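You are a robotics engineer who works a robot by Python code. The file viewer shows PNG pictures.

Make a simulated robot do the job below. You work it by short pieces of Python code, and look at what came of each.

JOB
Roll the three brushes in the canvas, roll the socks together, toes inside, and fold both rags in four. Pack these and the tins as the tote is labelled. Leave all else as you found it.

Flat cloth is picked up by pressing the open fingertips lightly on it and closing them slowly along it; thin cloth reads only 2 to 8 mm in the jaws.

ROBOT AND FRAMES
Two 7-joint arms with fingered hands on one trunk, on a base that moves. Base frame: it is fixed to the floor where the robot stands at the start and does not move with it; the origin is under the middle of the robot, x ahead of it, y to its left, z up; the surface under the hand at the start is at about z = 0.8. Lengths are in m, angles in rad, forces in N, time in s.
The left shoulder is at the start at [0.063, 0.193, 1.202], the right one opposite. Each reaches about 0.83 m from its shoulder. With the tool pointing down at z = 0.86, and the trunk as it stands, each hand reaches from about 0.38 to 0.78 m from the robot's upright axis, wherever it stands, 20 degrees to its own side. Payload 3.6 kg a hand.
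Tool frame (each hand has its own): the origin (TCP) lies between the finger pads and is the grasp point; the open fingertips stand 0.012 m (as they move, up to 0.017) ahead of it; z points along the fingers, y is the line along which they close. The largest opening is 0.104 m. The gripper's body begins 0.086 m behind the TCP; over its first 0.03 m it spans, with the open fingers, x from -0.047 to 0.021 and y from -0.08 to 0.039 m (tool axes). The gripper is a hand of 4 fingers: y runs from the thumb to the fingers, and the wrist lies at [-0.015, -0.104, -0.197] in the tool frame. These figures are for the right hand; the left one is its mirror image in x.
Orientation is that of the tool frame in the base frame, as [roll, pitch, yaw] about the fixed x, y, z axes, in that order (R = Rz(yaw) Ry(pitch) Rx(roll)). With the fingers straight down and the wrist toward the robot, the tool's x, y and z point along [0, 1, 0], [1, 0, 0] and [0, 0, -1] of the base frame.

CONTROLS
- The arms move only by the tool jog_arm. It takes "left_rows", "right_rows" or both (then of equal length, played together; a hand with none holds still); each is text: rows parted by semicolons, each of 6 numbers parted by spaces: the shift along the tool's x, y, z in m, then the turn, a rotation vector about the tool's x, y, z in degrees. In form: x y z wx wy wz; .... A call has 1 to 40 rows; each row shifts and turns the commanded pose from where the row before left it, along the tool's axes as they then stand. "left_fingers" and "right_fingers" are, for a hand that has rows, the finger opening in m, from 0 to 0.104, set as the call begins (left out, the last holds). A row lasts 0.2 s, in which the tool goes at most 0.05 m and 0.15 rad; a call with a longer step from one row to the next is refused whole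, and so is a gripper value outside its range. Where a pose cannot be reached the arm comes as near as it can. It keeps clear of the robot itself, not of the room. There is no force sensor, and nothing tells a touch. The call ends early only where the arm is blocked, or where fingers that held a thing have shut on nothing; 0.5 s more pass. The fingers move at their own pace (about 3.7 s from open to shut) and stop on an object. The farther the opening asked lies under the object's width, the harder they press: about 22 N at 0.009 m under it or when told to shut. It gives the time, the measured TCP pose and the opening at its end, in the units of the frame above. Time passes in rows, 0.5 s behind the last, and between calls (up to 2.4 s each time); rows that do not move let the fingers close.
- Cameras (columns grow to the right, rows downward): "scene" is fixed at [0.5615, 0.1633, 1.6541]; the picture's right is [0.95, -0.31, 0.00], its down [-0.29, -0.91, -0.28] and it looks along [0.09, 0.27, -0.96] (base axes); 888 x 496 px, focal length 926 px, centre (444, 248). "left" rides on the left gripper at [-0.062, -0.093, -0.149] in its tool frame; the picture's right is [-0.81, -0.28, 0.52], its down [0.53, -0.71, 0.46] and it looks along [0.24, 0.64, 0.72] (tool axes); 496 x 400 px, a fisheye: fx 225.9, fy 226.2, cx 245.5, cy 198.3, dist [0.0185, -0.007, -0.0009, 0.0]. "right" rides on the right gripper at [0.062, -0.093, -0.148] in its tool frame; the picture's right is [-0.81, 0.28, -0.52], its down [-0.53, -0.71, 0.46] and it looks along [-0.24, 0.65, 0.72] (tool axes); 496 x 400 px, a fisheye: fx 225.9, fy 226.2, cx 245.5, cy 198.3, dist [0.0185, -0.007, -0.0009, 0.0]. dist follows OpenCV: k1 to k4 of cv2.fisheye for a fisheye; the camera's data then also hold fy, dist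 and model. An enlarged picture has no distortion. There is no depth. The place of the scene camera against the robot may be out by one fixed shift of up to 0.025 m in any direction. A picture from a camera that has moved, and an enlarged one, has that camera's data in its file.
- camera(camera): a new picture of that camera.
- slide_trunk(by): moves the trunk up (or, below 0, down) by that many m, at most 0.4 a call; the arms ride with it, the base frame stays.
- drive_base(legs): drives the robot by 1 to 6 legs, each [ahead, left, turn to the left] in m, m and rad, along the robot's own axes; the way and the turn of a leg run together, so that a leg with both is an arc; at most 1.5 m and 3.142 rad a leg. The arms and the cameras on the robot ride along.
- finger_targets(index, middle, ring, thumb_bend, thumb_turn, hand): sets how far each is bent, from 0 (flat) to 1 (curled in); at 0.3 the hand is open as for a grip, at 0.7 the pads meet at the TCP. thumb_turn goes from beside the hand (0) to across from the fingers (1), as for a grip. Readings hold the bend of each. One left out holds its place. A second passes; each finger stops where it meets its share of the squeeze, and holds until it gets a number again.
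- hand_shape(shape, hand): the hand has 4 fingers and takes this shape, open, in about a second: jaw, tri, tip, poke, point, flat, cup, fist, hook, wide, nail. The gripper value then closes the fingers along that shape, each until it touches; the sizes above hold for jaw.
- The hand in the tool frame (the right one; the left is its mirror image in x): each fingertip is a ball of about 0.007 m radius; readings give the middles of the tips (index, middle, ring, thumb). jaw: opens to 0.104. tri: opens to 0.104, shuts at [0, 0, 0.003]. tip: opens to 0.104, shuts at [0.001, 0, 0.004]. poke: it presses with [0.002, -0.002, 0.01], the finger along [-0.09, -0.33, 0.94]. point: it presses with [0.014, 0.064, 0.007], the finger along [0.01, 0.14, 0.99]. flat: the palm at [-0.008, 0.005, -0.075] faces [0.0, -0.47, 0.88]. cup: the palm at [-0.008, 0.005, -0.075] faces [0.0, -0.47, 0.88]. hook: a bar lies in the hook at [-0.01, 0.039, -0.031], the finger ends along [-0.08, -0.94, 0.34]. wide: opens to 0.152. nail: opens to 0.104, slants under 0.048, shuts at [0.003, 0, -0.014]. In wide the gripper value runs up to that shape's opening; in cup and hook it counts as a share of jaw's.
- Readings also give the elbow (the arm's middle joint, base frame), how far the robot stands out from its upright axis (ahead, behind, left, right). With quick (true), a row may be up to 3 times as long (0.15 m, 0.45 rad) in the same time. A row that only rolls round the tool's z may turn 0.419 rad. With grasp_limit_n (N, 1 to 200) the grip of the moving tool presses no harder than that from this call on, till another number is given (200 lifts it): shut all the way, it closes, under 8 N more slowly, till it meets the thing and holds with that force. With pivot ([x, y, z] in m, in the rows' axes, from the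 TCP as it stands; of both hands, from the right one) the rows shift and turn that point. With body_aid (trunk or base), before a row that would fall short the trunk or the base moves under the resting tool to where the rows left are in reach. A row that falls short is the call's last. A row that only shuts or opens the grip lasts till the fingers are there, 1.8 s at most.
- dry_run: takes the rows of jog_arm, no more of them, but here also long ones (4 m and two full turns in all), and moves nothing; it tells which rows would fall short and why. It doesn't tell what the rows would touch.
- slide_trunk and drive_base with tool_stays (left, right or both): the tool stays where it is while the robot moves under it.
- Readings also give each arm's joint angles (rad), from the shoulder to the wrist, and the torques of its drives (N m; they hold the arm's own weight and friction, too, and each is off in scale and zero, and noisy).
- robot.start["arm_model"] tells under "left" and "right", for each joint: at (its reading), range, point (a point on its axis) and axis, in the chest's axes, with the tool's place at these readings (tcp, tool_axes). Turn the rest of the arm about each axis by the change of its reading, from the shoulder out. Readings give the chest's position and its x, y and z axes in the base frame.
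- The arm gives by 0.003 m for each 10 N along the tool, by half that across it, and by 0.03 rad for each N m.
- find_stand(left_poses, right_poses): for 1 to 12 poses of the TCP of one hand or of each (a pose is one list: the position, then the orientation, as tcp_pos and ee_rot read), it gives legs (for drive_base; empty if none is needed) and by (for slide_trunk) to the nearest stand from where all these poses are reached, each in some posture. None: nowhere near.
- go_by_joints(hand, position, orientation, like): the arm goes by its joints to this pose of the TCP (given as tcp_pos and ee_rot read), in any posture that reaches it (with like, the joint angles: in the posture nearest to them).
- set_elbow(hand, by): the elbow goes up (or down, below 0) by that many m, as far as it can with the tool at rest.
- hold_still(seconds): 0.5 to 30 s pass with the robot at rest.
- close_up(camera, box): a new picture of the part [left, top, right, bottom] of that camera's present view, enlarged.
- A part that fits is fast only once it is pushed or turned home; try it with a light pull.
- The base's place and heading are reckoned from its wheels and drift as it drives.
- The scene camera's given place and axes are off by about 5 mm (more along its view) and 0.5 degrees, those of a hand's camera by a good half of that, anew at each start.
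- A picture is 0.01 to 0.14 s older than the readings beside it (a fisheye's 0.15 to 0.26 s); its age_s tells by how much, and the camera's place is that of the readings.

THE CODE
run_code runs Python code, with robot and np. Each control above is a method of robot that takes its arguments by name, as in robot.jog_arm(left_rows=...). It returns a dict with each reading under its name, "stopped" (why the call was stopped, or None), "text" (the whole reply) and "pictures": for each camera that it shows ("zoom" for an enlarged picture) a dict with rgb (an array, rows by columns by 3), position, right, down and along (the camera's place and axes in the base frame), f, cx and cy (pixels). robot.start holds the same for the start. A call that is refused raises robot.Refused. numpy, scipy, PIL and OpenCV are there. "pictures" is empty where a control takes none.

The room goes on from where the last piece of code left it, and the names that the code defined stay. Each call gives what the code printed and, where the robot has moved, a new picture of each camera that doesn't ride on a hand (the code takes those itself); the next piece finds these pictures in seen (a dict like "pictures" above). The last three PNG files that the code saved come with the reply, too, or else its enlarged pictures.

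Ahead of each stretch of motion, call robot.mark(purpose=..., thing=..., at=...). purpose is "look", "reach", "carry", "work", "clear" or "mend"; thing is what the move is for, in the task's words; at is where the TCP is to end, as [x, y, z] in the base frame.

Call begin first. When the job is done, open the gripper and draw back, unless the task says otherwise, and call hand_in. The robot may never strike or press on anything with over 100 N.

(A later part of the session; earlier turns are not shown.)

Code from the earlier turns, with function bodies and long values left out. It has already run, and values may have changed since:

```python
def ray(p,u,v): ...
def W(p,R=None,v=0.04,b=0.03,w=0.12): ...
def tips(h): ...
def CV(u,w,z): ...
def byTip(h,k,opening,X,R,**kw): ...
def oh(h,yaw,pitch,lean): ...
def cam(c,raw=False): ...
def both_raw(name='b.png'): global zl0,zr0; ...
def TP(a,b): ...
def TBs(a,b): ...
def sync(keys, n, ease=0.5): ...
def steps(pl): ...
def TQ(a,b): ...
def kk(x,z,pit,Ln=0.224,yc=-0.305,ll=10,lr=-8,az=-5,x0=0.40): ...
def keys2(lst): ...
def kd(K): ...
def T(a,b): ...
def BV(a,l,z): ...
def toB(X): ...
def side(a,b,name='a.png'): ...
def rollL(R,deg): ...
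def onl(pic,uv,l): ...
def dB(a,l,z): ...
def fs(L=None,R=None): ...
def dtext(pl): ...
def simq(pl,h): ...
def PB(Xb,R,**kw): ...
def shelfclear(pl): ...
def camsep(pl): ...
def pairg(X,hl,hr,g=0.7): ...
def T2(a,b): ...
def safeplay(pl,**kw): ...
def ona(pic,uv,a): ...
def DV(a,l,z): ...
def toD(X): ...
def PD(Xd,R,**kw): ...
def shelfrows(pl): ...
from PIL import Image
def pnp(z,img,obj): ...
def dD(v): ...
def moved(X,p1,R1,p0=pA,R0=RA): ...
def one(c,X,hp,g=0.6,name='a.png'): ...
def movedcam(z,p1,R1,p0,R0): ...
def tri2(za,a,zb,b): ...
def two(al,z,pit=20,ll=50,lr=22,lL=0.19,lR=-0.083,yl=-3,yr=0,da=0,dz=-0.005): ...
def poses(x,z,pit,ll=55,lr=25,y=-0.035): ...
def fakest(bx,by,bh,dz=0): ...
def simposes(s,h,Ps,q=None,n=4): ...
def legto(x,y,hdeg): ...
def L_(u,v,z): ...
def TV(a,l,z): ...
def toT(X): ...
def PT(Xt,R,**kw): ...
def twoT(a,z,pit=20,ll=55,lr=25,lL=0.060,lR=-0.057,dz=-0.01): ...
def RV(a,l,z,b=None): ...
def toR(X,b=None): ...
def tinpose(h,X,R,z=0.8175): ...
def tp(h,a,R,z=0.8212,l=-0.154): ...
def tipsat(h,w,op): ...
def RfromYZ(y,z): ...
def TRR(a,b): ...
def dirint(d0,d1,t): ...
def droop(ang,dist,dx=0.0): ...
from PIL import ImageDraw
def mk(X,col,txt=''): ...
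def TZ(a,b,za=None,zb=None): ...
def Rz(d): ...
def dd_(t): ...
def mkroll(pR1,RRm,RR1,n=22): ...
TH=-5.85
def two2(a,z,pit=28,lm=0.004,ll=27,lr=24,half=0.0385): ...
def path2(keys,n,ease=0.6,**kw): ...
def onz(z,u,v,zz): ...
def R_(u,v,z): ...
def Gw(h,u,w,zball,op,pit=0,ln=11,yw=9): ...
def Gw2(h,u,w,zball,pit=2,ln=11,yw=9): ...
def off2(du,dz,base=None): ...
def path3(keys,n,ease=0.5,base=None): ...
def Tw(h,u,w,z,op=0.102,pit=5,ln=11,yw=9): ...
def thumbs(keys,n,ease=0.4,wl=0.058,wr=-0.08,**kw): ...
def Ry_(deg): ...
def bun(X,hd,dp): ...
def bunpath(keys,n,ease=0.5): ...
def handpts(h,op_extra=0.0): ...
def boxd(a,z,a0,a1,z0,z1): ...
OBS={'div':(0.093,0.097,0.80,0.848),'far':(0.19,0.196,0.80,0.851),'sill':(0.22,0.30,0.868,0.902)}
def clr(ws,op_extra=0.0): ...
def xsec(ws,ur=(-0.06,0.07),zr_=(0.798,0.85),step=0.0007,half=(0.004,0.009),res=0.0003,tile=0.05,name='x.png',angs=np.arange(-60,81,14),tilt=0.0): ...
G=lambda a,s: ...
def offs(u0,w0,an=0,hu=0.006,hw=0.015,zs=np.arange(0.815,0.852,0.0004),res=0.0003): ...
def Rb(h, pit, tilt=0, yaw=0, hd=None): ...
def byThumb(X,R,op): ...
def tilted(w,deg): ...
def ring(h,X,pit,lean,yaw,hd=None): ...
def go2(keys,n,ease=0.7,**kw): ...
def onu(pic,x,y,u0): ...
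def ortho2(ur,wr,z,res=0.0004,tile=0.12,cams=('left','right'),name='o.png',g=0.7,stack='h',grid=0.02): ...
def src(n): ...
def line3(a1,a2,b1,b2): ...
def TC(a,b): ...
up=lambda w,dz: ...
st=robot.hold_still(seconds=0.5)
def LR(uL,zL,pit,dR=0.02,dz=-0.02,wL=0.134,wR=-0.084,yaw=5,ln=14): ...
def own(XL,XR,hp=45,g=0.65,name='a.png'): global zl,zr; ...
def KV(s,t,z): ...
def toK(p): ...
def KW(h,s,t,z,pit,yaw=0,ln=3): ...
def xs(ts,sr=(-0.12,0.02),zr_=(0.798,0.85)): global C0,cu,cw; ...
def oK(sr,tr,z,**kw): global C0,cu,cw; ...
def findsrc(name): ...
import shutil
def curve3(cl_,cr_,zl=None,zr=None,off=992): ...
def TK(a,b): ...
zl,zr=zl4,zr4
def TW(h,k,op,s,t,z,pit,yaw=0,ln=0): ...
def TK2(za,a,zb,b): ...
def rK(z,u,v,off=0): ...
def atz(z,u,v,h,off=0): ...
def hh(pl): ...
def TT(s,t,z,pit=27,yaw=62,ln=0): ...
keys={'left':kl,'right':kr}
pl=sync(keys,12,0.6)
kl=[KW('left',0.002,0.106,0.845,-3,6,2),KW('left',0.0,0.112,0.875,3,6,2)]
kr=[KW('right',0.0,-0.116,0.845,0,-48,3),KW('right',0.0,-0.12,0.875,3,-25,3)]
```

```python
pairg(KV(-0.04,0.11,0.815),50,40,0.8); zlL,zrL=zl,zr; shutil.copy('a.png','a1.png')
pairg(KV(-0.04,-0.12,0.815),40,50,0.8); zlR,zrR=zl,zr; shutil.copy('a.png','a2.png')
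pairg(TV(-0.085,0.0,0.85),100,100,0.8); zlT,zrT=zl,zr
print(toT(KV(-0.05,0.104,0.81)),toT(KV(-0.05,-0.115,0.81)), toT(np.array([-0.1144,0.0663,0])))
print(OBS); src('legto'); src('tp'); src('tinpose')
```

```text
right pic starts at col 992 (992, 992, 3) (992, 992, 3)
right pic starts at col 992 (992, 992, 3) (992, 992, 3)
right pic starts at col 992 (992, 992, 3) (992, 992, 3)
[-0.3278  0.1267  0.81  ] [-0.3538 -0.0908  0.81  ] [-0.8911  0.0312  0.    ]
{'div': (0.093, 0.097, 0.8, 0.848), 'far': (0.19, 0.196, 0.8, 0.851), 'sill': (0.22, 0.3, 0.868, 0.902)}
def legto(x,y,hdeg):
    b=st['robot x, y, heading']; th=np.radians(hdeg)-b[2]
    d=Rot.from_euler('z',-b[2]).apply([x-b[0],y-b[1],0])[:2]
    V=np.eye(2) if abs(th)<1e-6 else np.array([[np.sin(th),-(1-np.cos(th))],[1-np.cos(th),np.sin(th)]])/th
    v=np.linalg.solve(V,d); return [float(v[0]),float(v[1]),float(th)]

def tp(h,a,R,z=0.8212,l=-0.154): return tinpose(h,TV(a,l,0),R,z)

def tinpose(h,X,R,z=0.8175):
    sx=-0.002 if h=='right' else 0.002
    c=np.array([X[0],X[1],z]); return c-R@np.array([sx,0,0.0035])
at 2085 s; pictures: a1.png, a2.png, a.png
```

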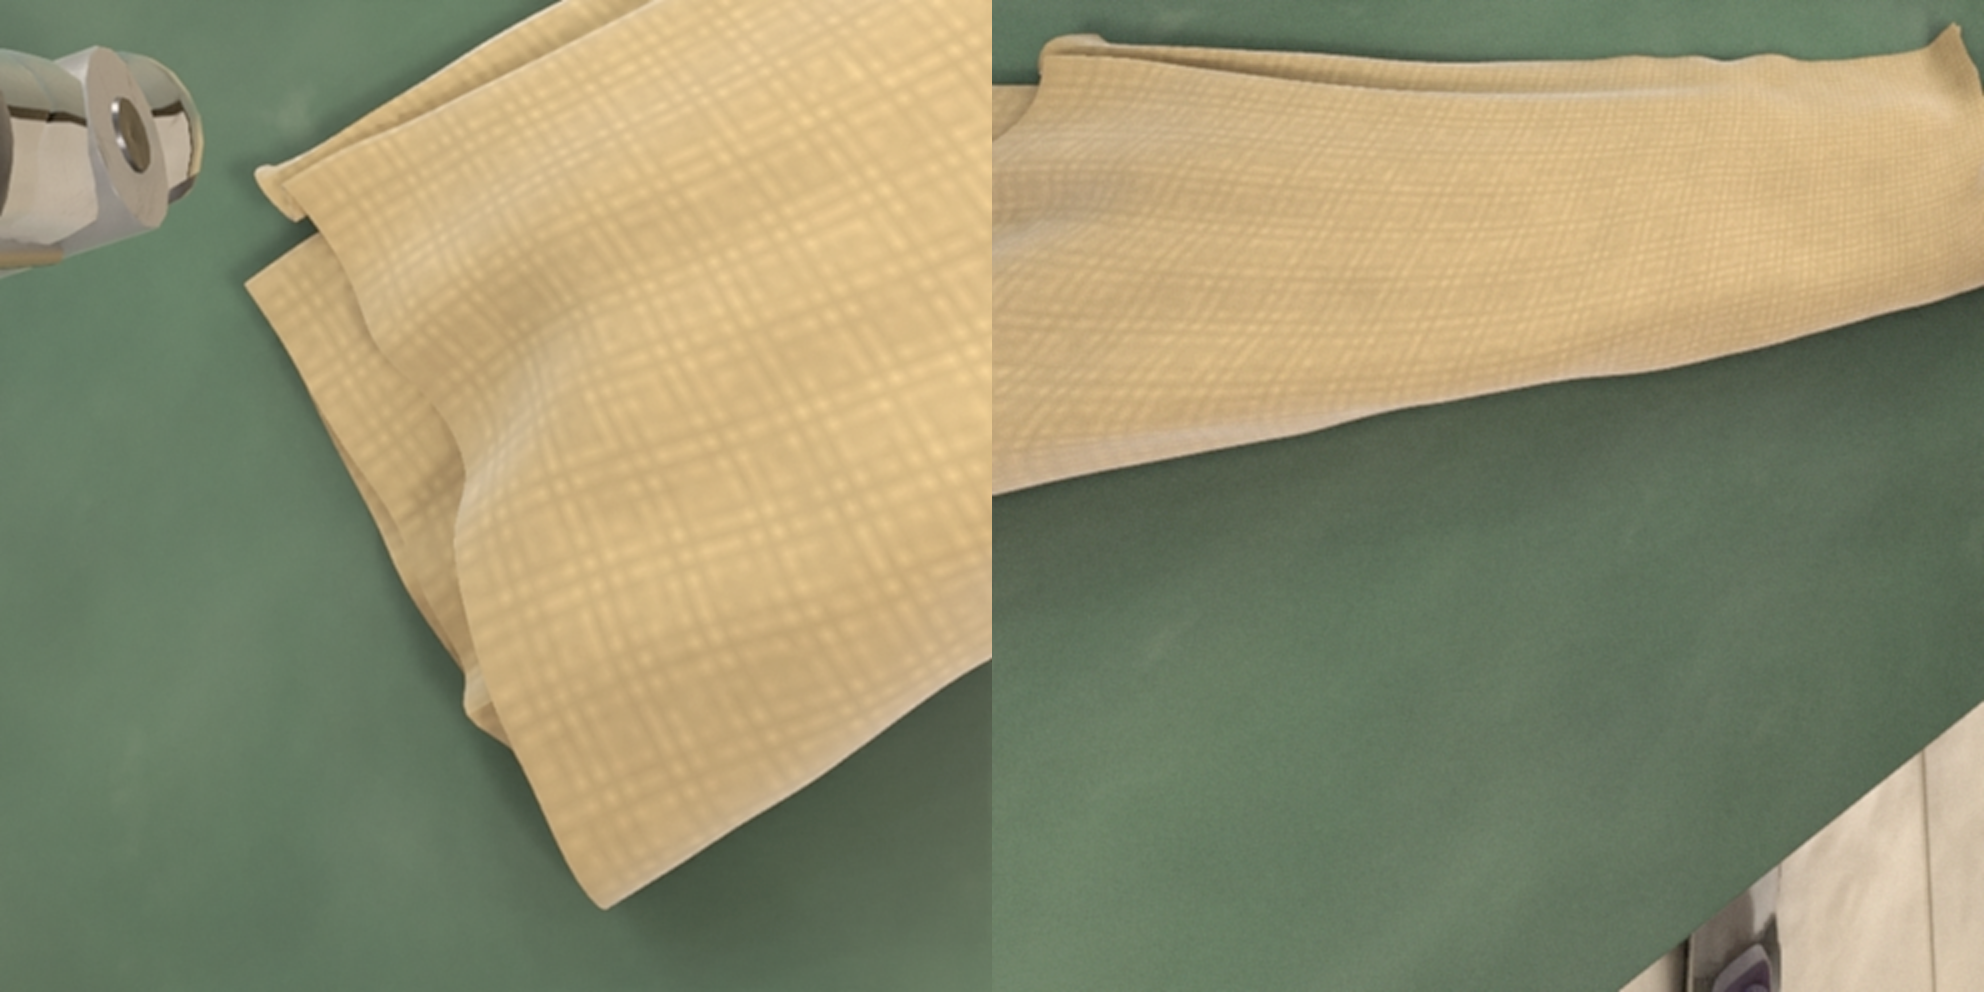

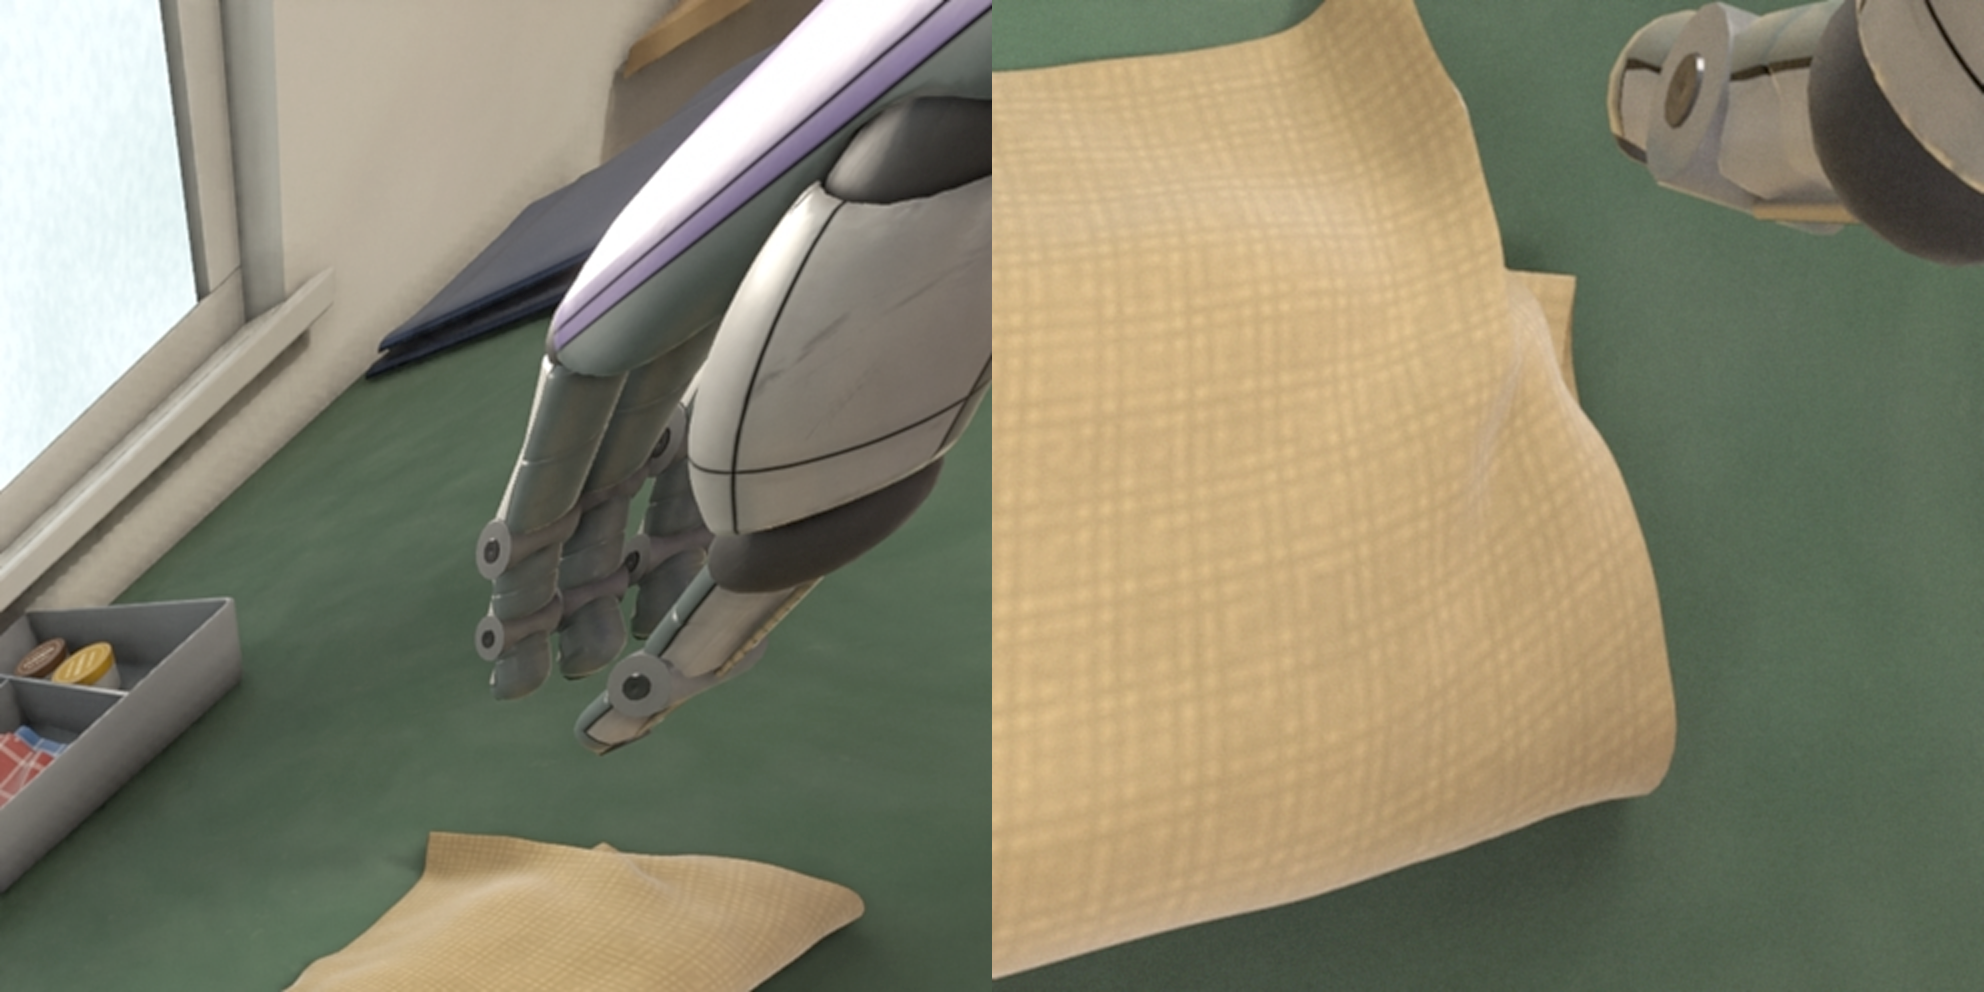

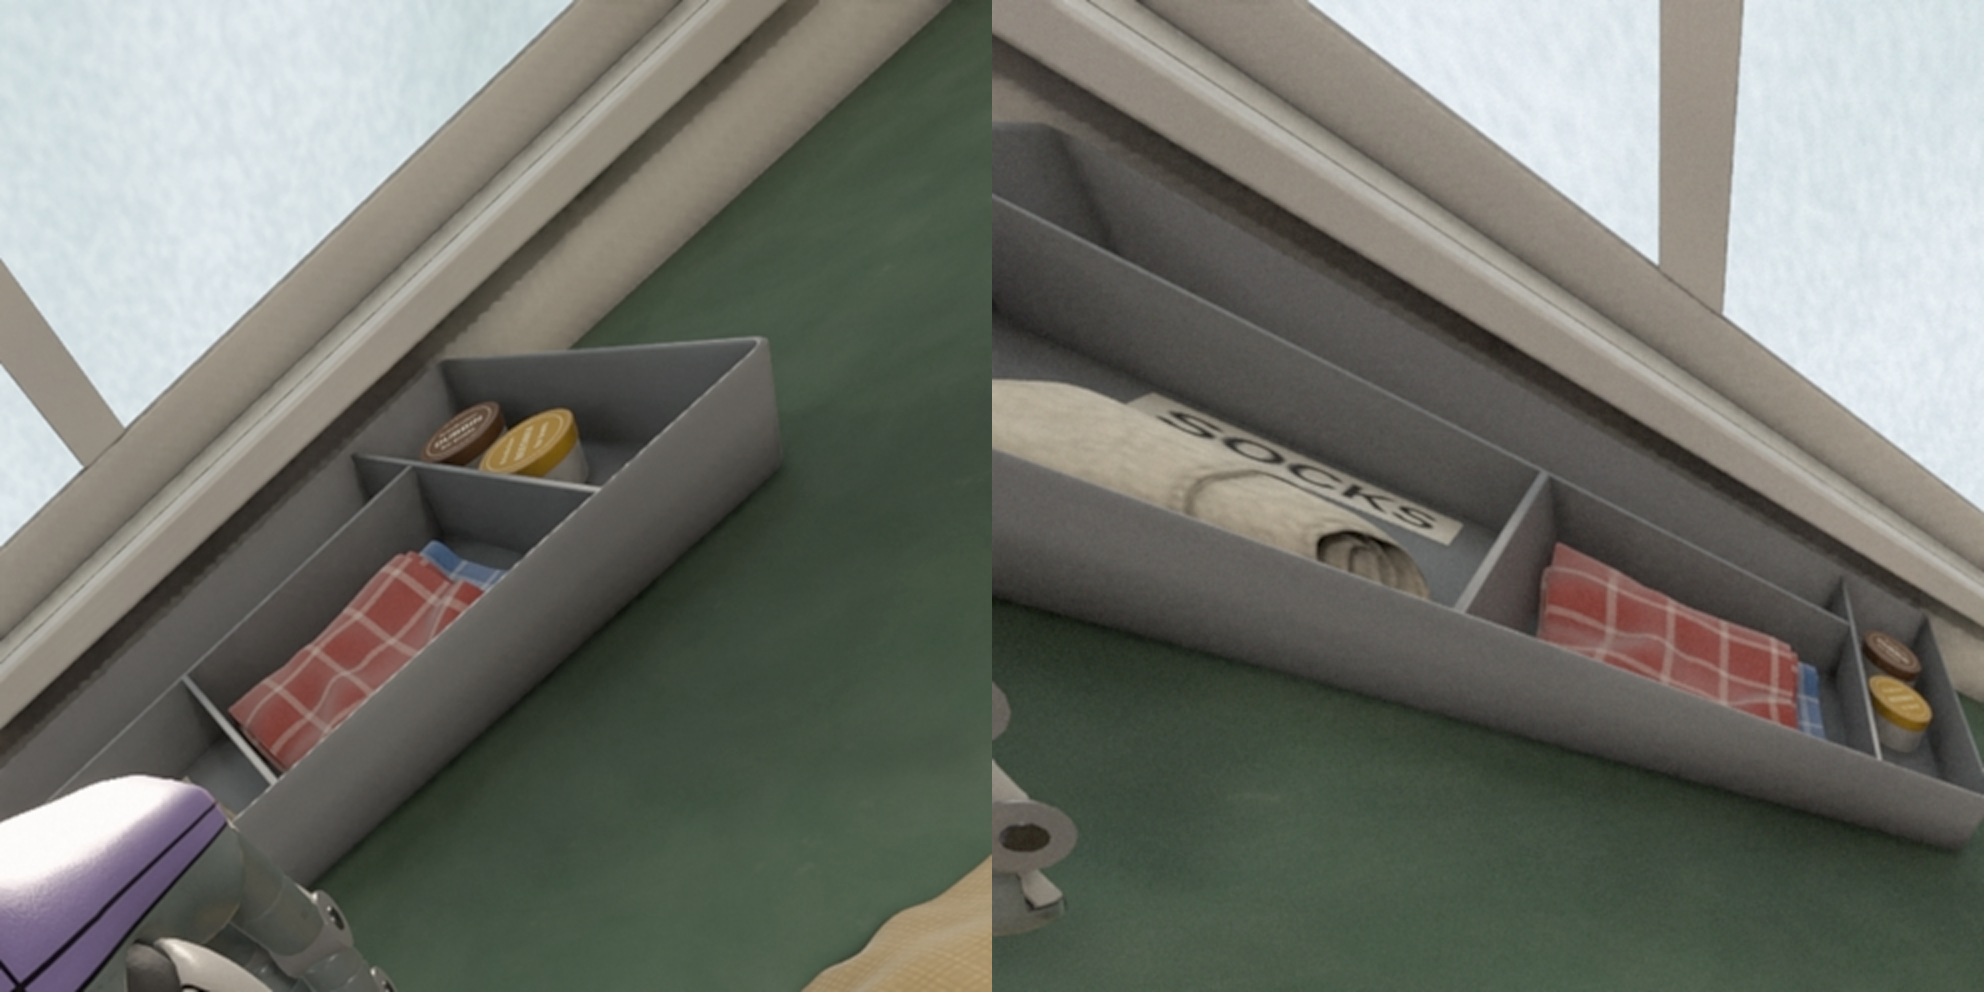

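```python
def TT3(a,b):
    X,e=TBs(a,b); print(np.round(toT(X),4),e); return toT(X)
zl,zr=zlT,zrT
TT3((273,781),(1460,610)); TT3((186,677),(1543,474)); TT3((598,490),(1878,757)); TT3((411,466),(1851,622)); TT3((354,455),(1843,578)); TT3((442,362),(1925,615))
print('roll'); TK2(zlL,(283,185),zrL,(1045-992,55)); TK2(zlR,(430,832),zrL,(1955-992,25)); TK2(zlR,(603,843),zrR,(1575-992,277)); TK2(zlR,(864,905),zrR,(1668-992,780))
print([np.round(atz(zlL,u,v,h),4).tolist() for u,v,h in [(245,285,0.812),(605,908,0.813),(467,705,0.815),(455,540,0.822),(378,345,0.814)]])
for pit in (10,20,30):
    R=oh('left',TH-5,pit,0); w=W(TV(-0.085,0.045,0.843),R); w0=W(TV(-0.09,0.045,0.885),R)
    print(pit,dtext(sync({'left':[w0,w],'right':[KW('right',0.0,-0.17,0.88,3,0,3)]*2},20,0.5))[:3], np.round(simposes(st,'left',[(w0['p'],R),(w['p'],R)]),2)[-1])
```

```text
[-0.0681  0.0991  0.8506] [0.0007 0.0007]
[0.1035 0.099  0.8532] [0.0003 0.0003]
[-0.0696 -0.097   0.8517] [0. 0.]
[ 0.1217 -0.0969  0.8495] [0.0005 0.0005]
[ 0.2143 -0.0979  0.8493] [0.0008 0.0008]
[ 0.1999 -0.1784  0.8593] [0.0001 0.0001]
roll
[-0.0066  0.1135  0.8175] [0.0002 0.0002]
[ 0.0214 -0.1032  0.8152] [0.001 0.001]
[-0.0201 -0.1313  0.8072] [0.0004 0.0004]
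[-0.0774 -0.1395  0.8061] [0.0008 0.0008]
[[-0.0125, 0.1257, 0.812], [-0.0868, 0.1185, 0.813], [-0.0664, 0.1219, 0.815], [-0.0539, 0.1132, 0.822], [-0.029, 0.1128, 0.814]]
10 ['left hand would fall short: row 9, 10, 12, 15, 18 (row 9: the arm is stretched; short by 0.01 m and 0.017 rad; the last pose is in reach with the trunk moved by -0.1 m; w'] [ 1.84 -0.18 -0.75  0.19  0.39 -0.62  0.39 14.89  0.05]
20 ['every row is in reach'] [ 1.79 -0.17 -0.81  0.24  0.26 -0.5   0.54  0.16  0.  ]
30 ['every row is in reach'] [ 1.59 -0.04 -0.8   0.63 -0.1  -0.52  0.84  0.01  0.  ]
at 2085 s; pictures: scene
```

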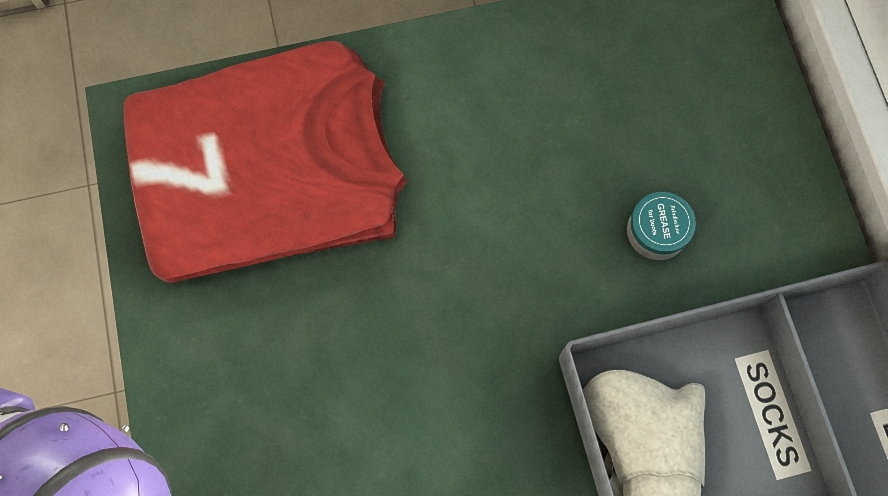

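```python
RT=oh('left',TH,30,2); opT=0.032
def HK(a,z,l=0.03): return byTip('left','middle',opT,TV(a,l,z),RT)
w1=byTip('left','middle',opT,TV(-0.15,0.06,0.905),oh('left',TH-3,22,2))
kl=[w1,HK(-0.066,0.888),HK(-0.061,0.866)]
kr=[KW('right',-0.02,-0.122,0.876,3,-8,3),KW('right',-0.04,-0.122,0.872,2,4,2),KW('right',-0.048,-0.12,0.868,2,6,2)]
keys={'left':kl,'right':kr}; pl=sync(keys,18,0.6); print(camsep(pl),dtext(pl))
print(np.round([toT(x) for x in tipsat('left',HK(-0.061,0.843),opT)],4))
robot.mark(purpose='mend',thing='tote',at=HK(-0.061,0.843)['p'].tolist())
if camsep(pl)>0.07: go2(keys,18,0.6,lf=opT,rf=0.074)
pairg(TV(-0.08,0.03,0.85),70,36,0.8)
```

```text
0.06363460863358057 ['every row is in reach']
[[-0.0613  0.013   0.8435]
 [-0.061   0.03    0.843 ]
 [-0.0627  0.0471  0.8459]
 [-0.1024  0.019   0.8207]]
right pic starts at col 992 (992, 992, 3) (992, 992, 3)
at 2085 s; pictures: scene, a.png
```

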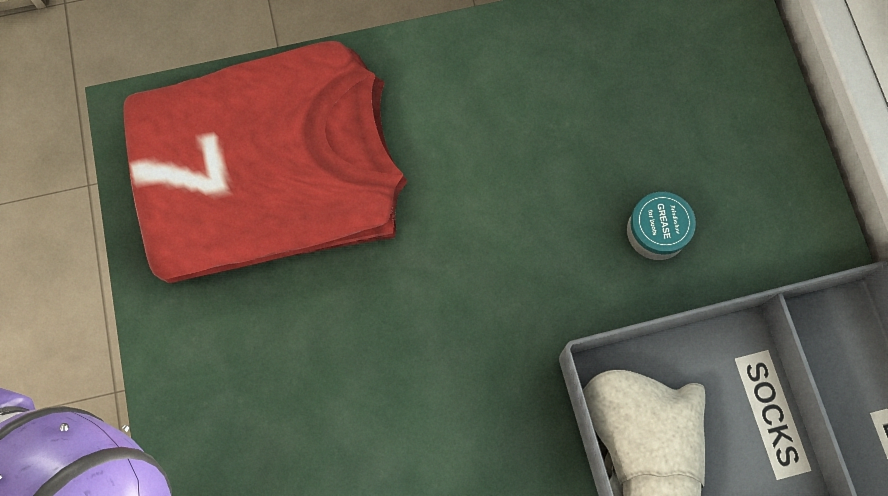

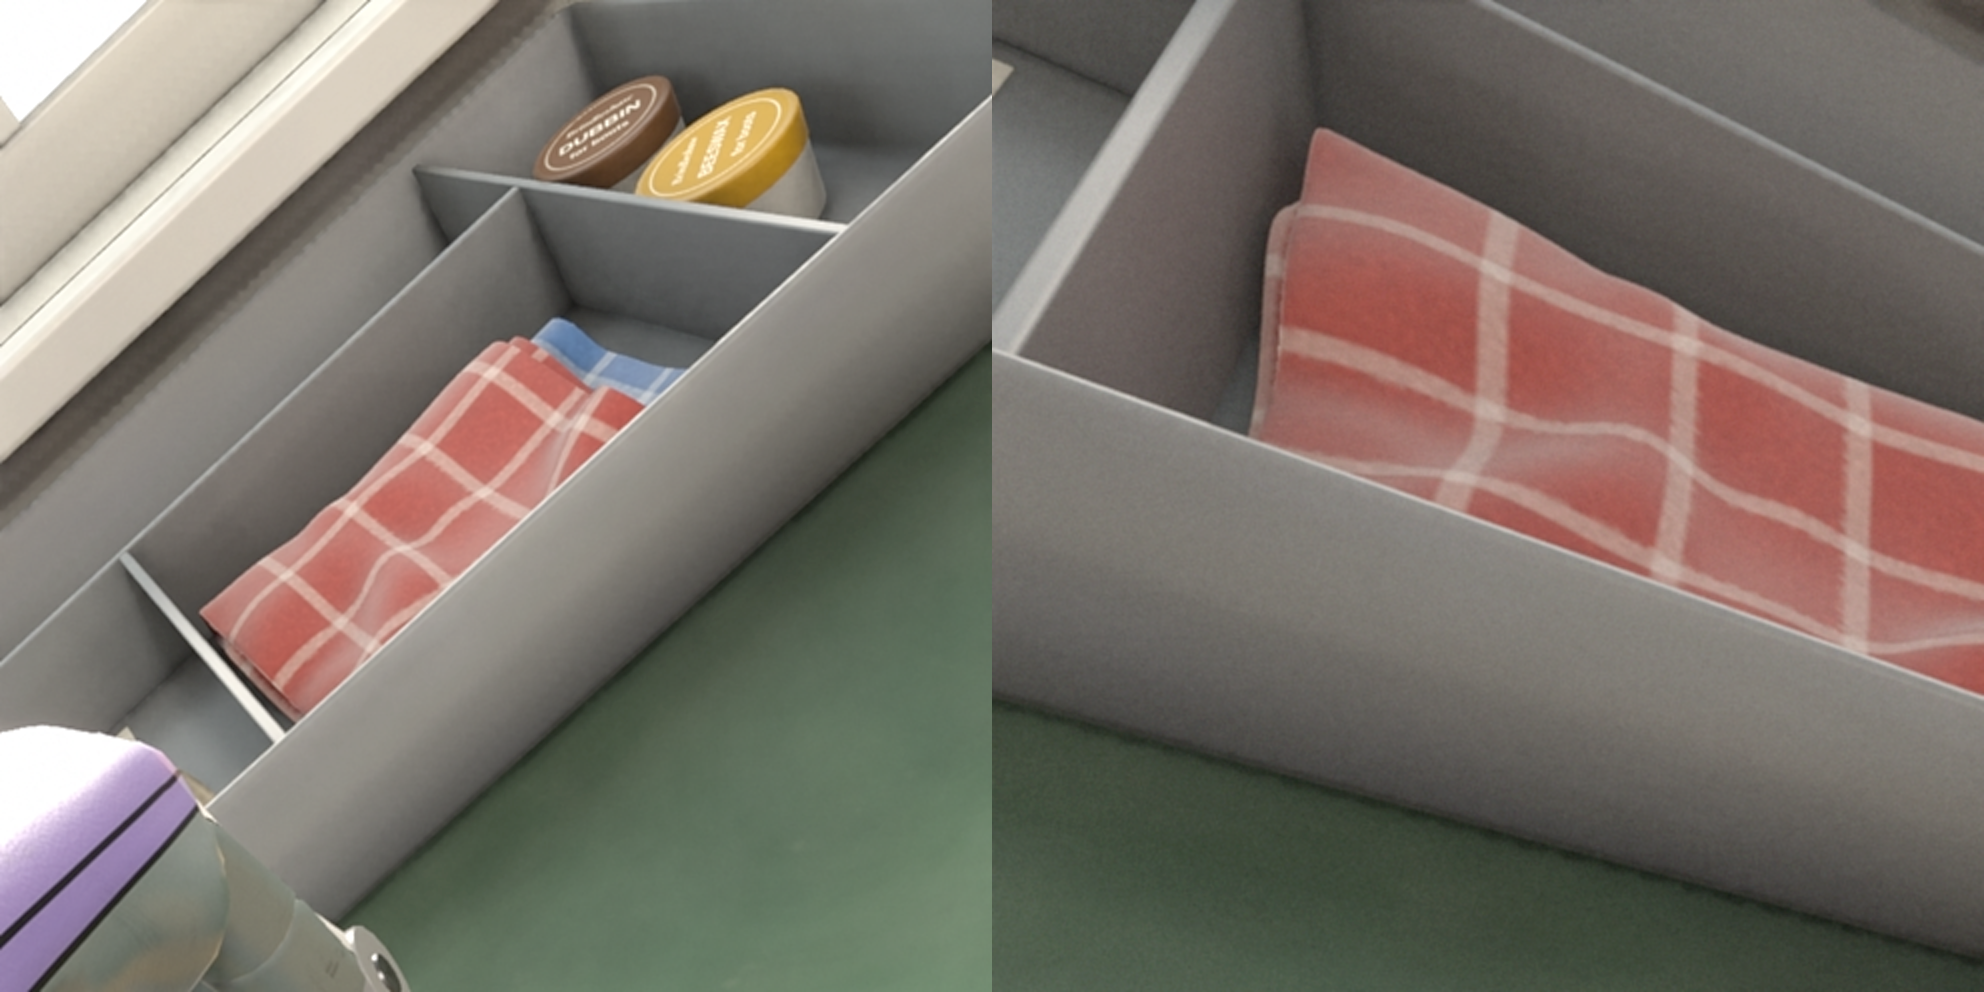

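```python
w1=byTip('left','middle',opT,TV(-0.16,0.095,0.905),oh('left',TH-8,20,2))
kl=[w1,HK(-0.068,0.89,0.045),HK(-0.061,0.868,0.035)]
kr=[KW('right',-0.03,-0.13,0.876,3,2,4),KW('right',-0.045,-0.13,0.873,2,12,4),KW('right',-0.048,-0.127,0.87,2,12,4)]
keys={'left':kl,'right':kr}; pl=sync(keys,18,0.6); print(camsep(pl),dtext(pl))
robot.mark(purpose='mend',thing='tote',at=HK(-0.061,0.843,0.035)['p'].tolist())
if camsep(pl)>0.07: go2(keys,18,0.6,lf=opT,rf=0.074)
print(np.round([toT(x) for x in tips('left')],4))
pairg(TV(-0.08,0.03,0.85),80,36,0.8)
```

```text
0.09878558583294782 ['every row is in reach']
left: p=[ 0.6879 -0.0231  0.8599] err=[-0.4 -0.1 -0.1]mm 0.1deg open=0.0315 q=[ 1.69 -0.08 -1.03  0.57 -0.06 -0.6   1.1 ]
right: p=[ 0.4066 -0.1224  0.8697] err=[-0.5 -0.4 -0.3]mm 0.2deg open=0.076 q=[ 2.24  0.88 -1.96  2.06  0.82 -0.98  1.41]
t 2089.5 stopped None chest [-0.0568, 0.0599, 1.1403] base [-0.1144, 0.0663, -0.1]
[[-0.0624  0.0178  0.8684]
 [-0.0623  0.0354  0.8671]
 [-0.0633  0.0502  0.8709]
 [-0.103   0.0243  0.8453]]
right pic starts at col 992 (992, 992, 3) (992, 992, 3)
at 2090 s; pictures: scene, a.png
```

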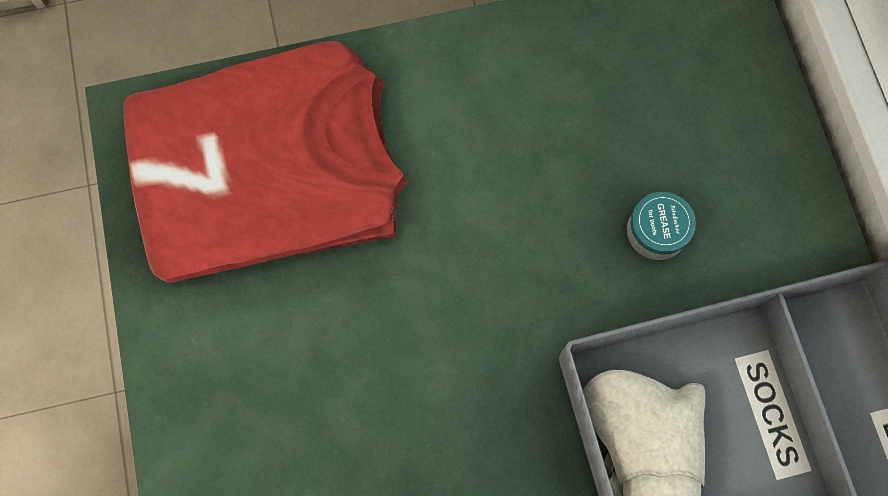

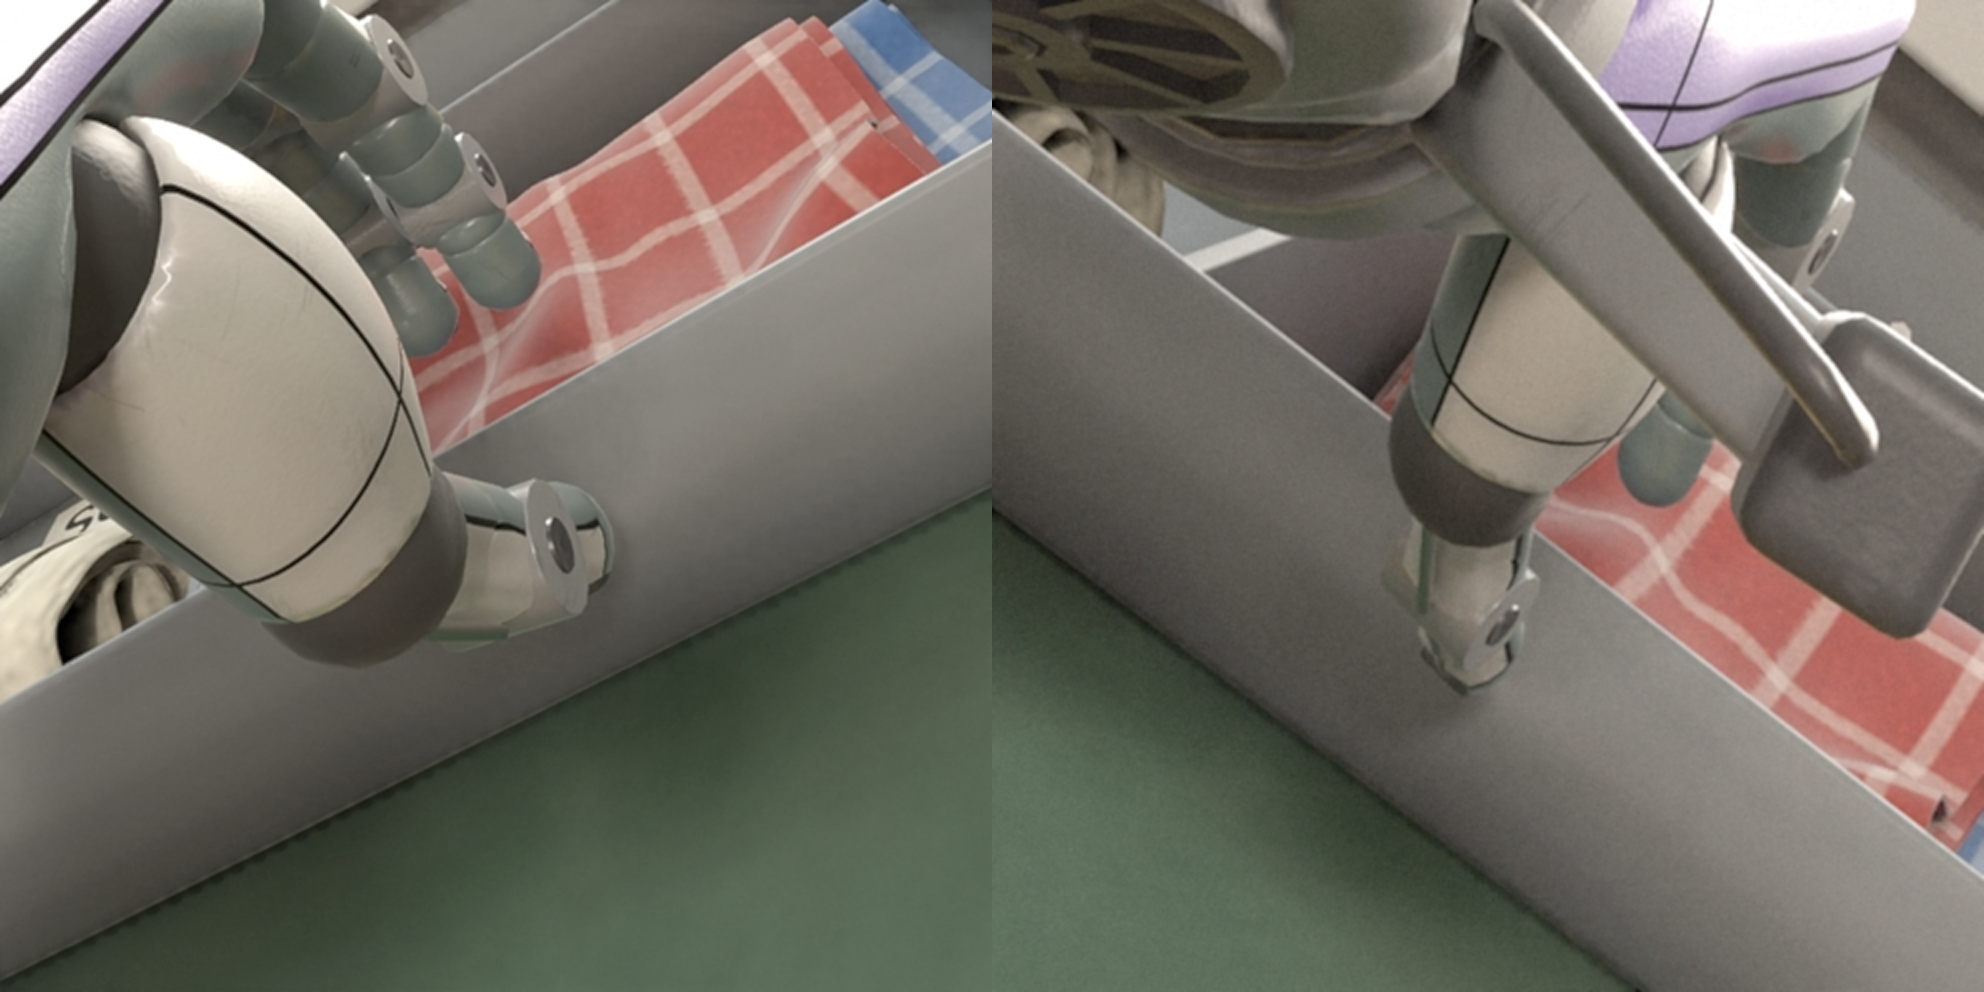

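```python
def atzT(z,u,v,h,off=0):
    d=ray(z,(u-off)/2,v/2); c=np.array(z['position']); return toT(c+d*(h-c[2])/d[2])
print('rim inner',[np.round(atzT(zl,u,v,0.851),4).tolist() for u,v in [(10,695),(470,437),(700,308),(985,148)]])
print('rim inner r',[np.round(atzT(zr,u,v,0.851,992),4).tolist() for u,v in [(1000,118),(1300,343),(1700,650),(1970,865)]])
print('foot',[np.round(atzT(zl,u,v,0.801),4).tolist() for u,v in [(10,972),(500,728),(985,492)]],[np.round(atzT(zr,u,v,0.801,992),4).tolist() for u,v in [(1000,515),(1300,735),(1630,985)]])
X,ang=line3((470,437),(985,148),(1300,343),(1970,865)); print([np.round(toT(CV(*x)),4) for x in X],ang)
print('rag'); TT3((873,125),(1940,810)); TT3((745,283),(1768,693))
```

```text
rim inner [[-0.0751, 0.1385, 0.851], [-0.0758, 0.0353, 0.851], [-0.0761, -0.0085, 0.851], [-0.0763, -0.0568, 0.851]]
rim inner r [[-0.0696, 0.135, 0.851], [-0.0672, 0.0789, 0.851], [-0.066, -0.0011, 0.851], [-0.0675, -0.0586, 0.851]]
foot [[-0.083, 0.1812, 0.801], [-0.0828, 0.0631, 0.801], [-0.0837, -0.0304, 0.801]] [[-0.0807, 0.1126, 0.801], [-0.0793, 0.0511, 0.801], [-0.0798, -0.0207, 0.801]]
[array([-0.1029,  0.0237,  0.8666]), array([-0.1043, -0.053 ,  0.8671])] 6.282533952124985
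rag
[-0.0226 -0.0482  0.8363] [0.0003 0.0003]
[-0.1168 -0.0205  0.8744] [0.0004 0.0004]
at 2090 s; pictures: none, as the robot has not moved
```

```python
kl=[HK(-0.063,0.852,0.035),HK(-0.066,0.8450,0.035),HK(-0.074,0.8445,0.035),HK(-0.083,0.8445,0.035),HK(-0.091,0.8445,0.035)]
robot.mark(purpose='mend',thing='tote',at=kl[-1]['p'].tolist())
go2({'left':kl},16,0.5)
print(np.round([toT(x) for x in tips('left')],4))
z=cam('scene'); im=Image.fromarray(z['rgb'].astype(np.uint8)); d=ImageDraw.Draw(im)
for u,v in [(545,354),(760,306)]: d.ellipse([u-3,v-3,u+3,v+3],outline=(255,0,0))
im.crop((500,230,888,496)).resize((1552,1064),Image.LANCZOS).save('c.png')
pairg(TV(-0.1,0.03,0.85),80,36,0.8)
```

```text
left: p=[ 0.6592 -0.0199  0.8359] err=[ 0.8  0.1 -0.6]mm 0.1deg open=0.0325 q=[ 1.69  0.07 -1.34  0.84  0.01 -0.73  1.35]
right: p=[ 0.4067 -0.1222  0.8697] err=[-0.4 -0.2 -0.3]mm 0.2deg open=0.076 q=[ 2.24  0.88 -1.96  2.06  0.82 -0.98  1.41]
t 2093.1 stopped None chest [-0.0563, 0.06, 1.1391] base [-0.1144, 0.0663, -0.1]
[[-0.0912  0.018   0.8444]
 [-0.0912  0.034   0.8441]
 [-0.0918  0.0525  0.8467]
 [-0.1318  0.0245  0.8213]]
right pic starts at col 992 (992, 992, 3) (992, 992, 3)
at 2093 s; pictures: scene, c.png, a.png
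```

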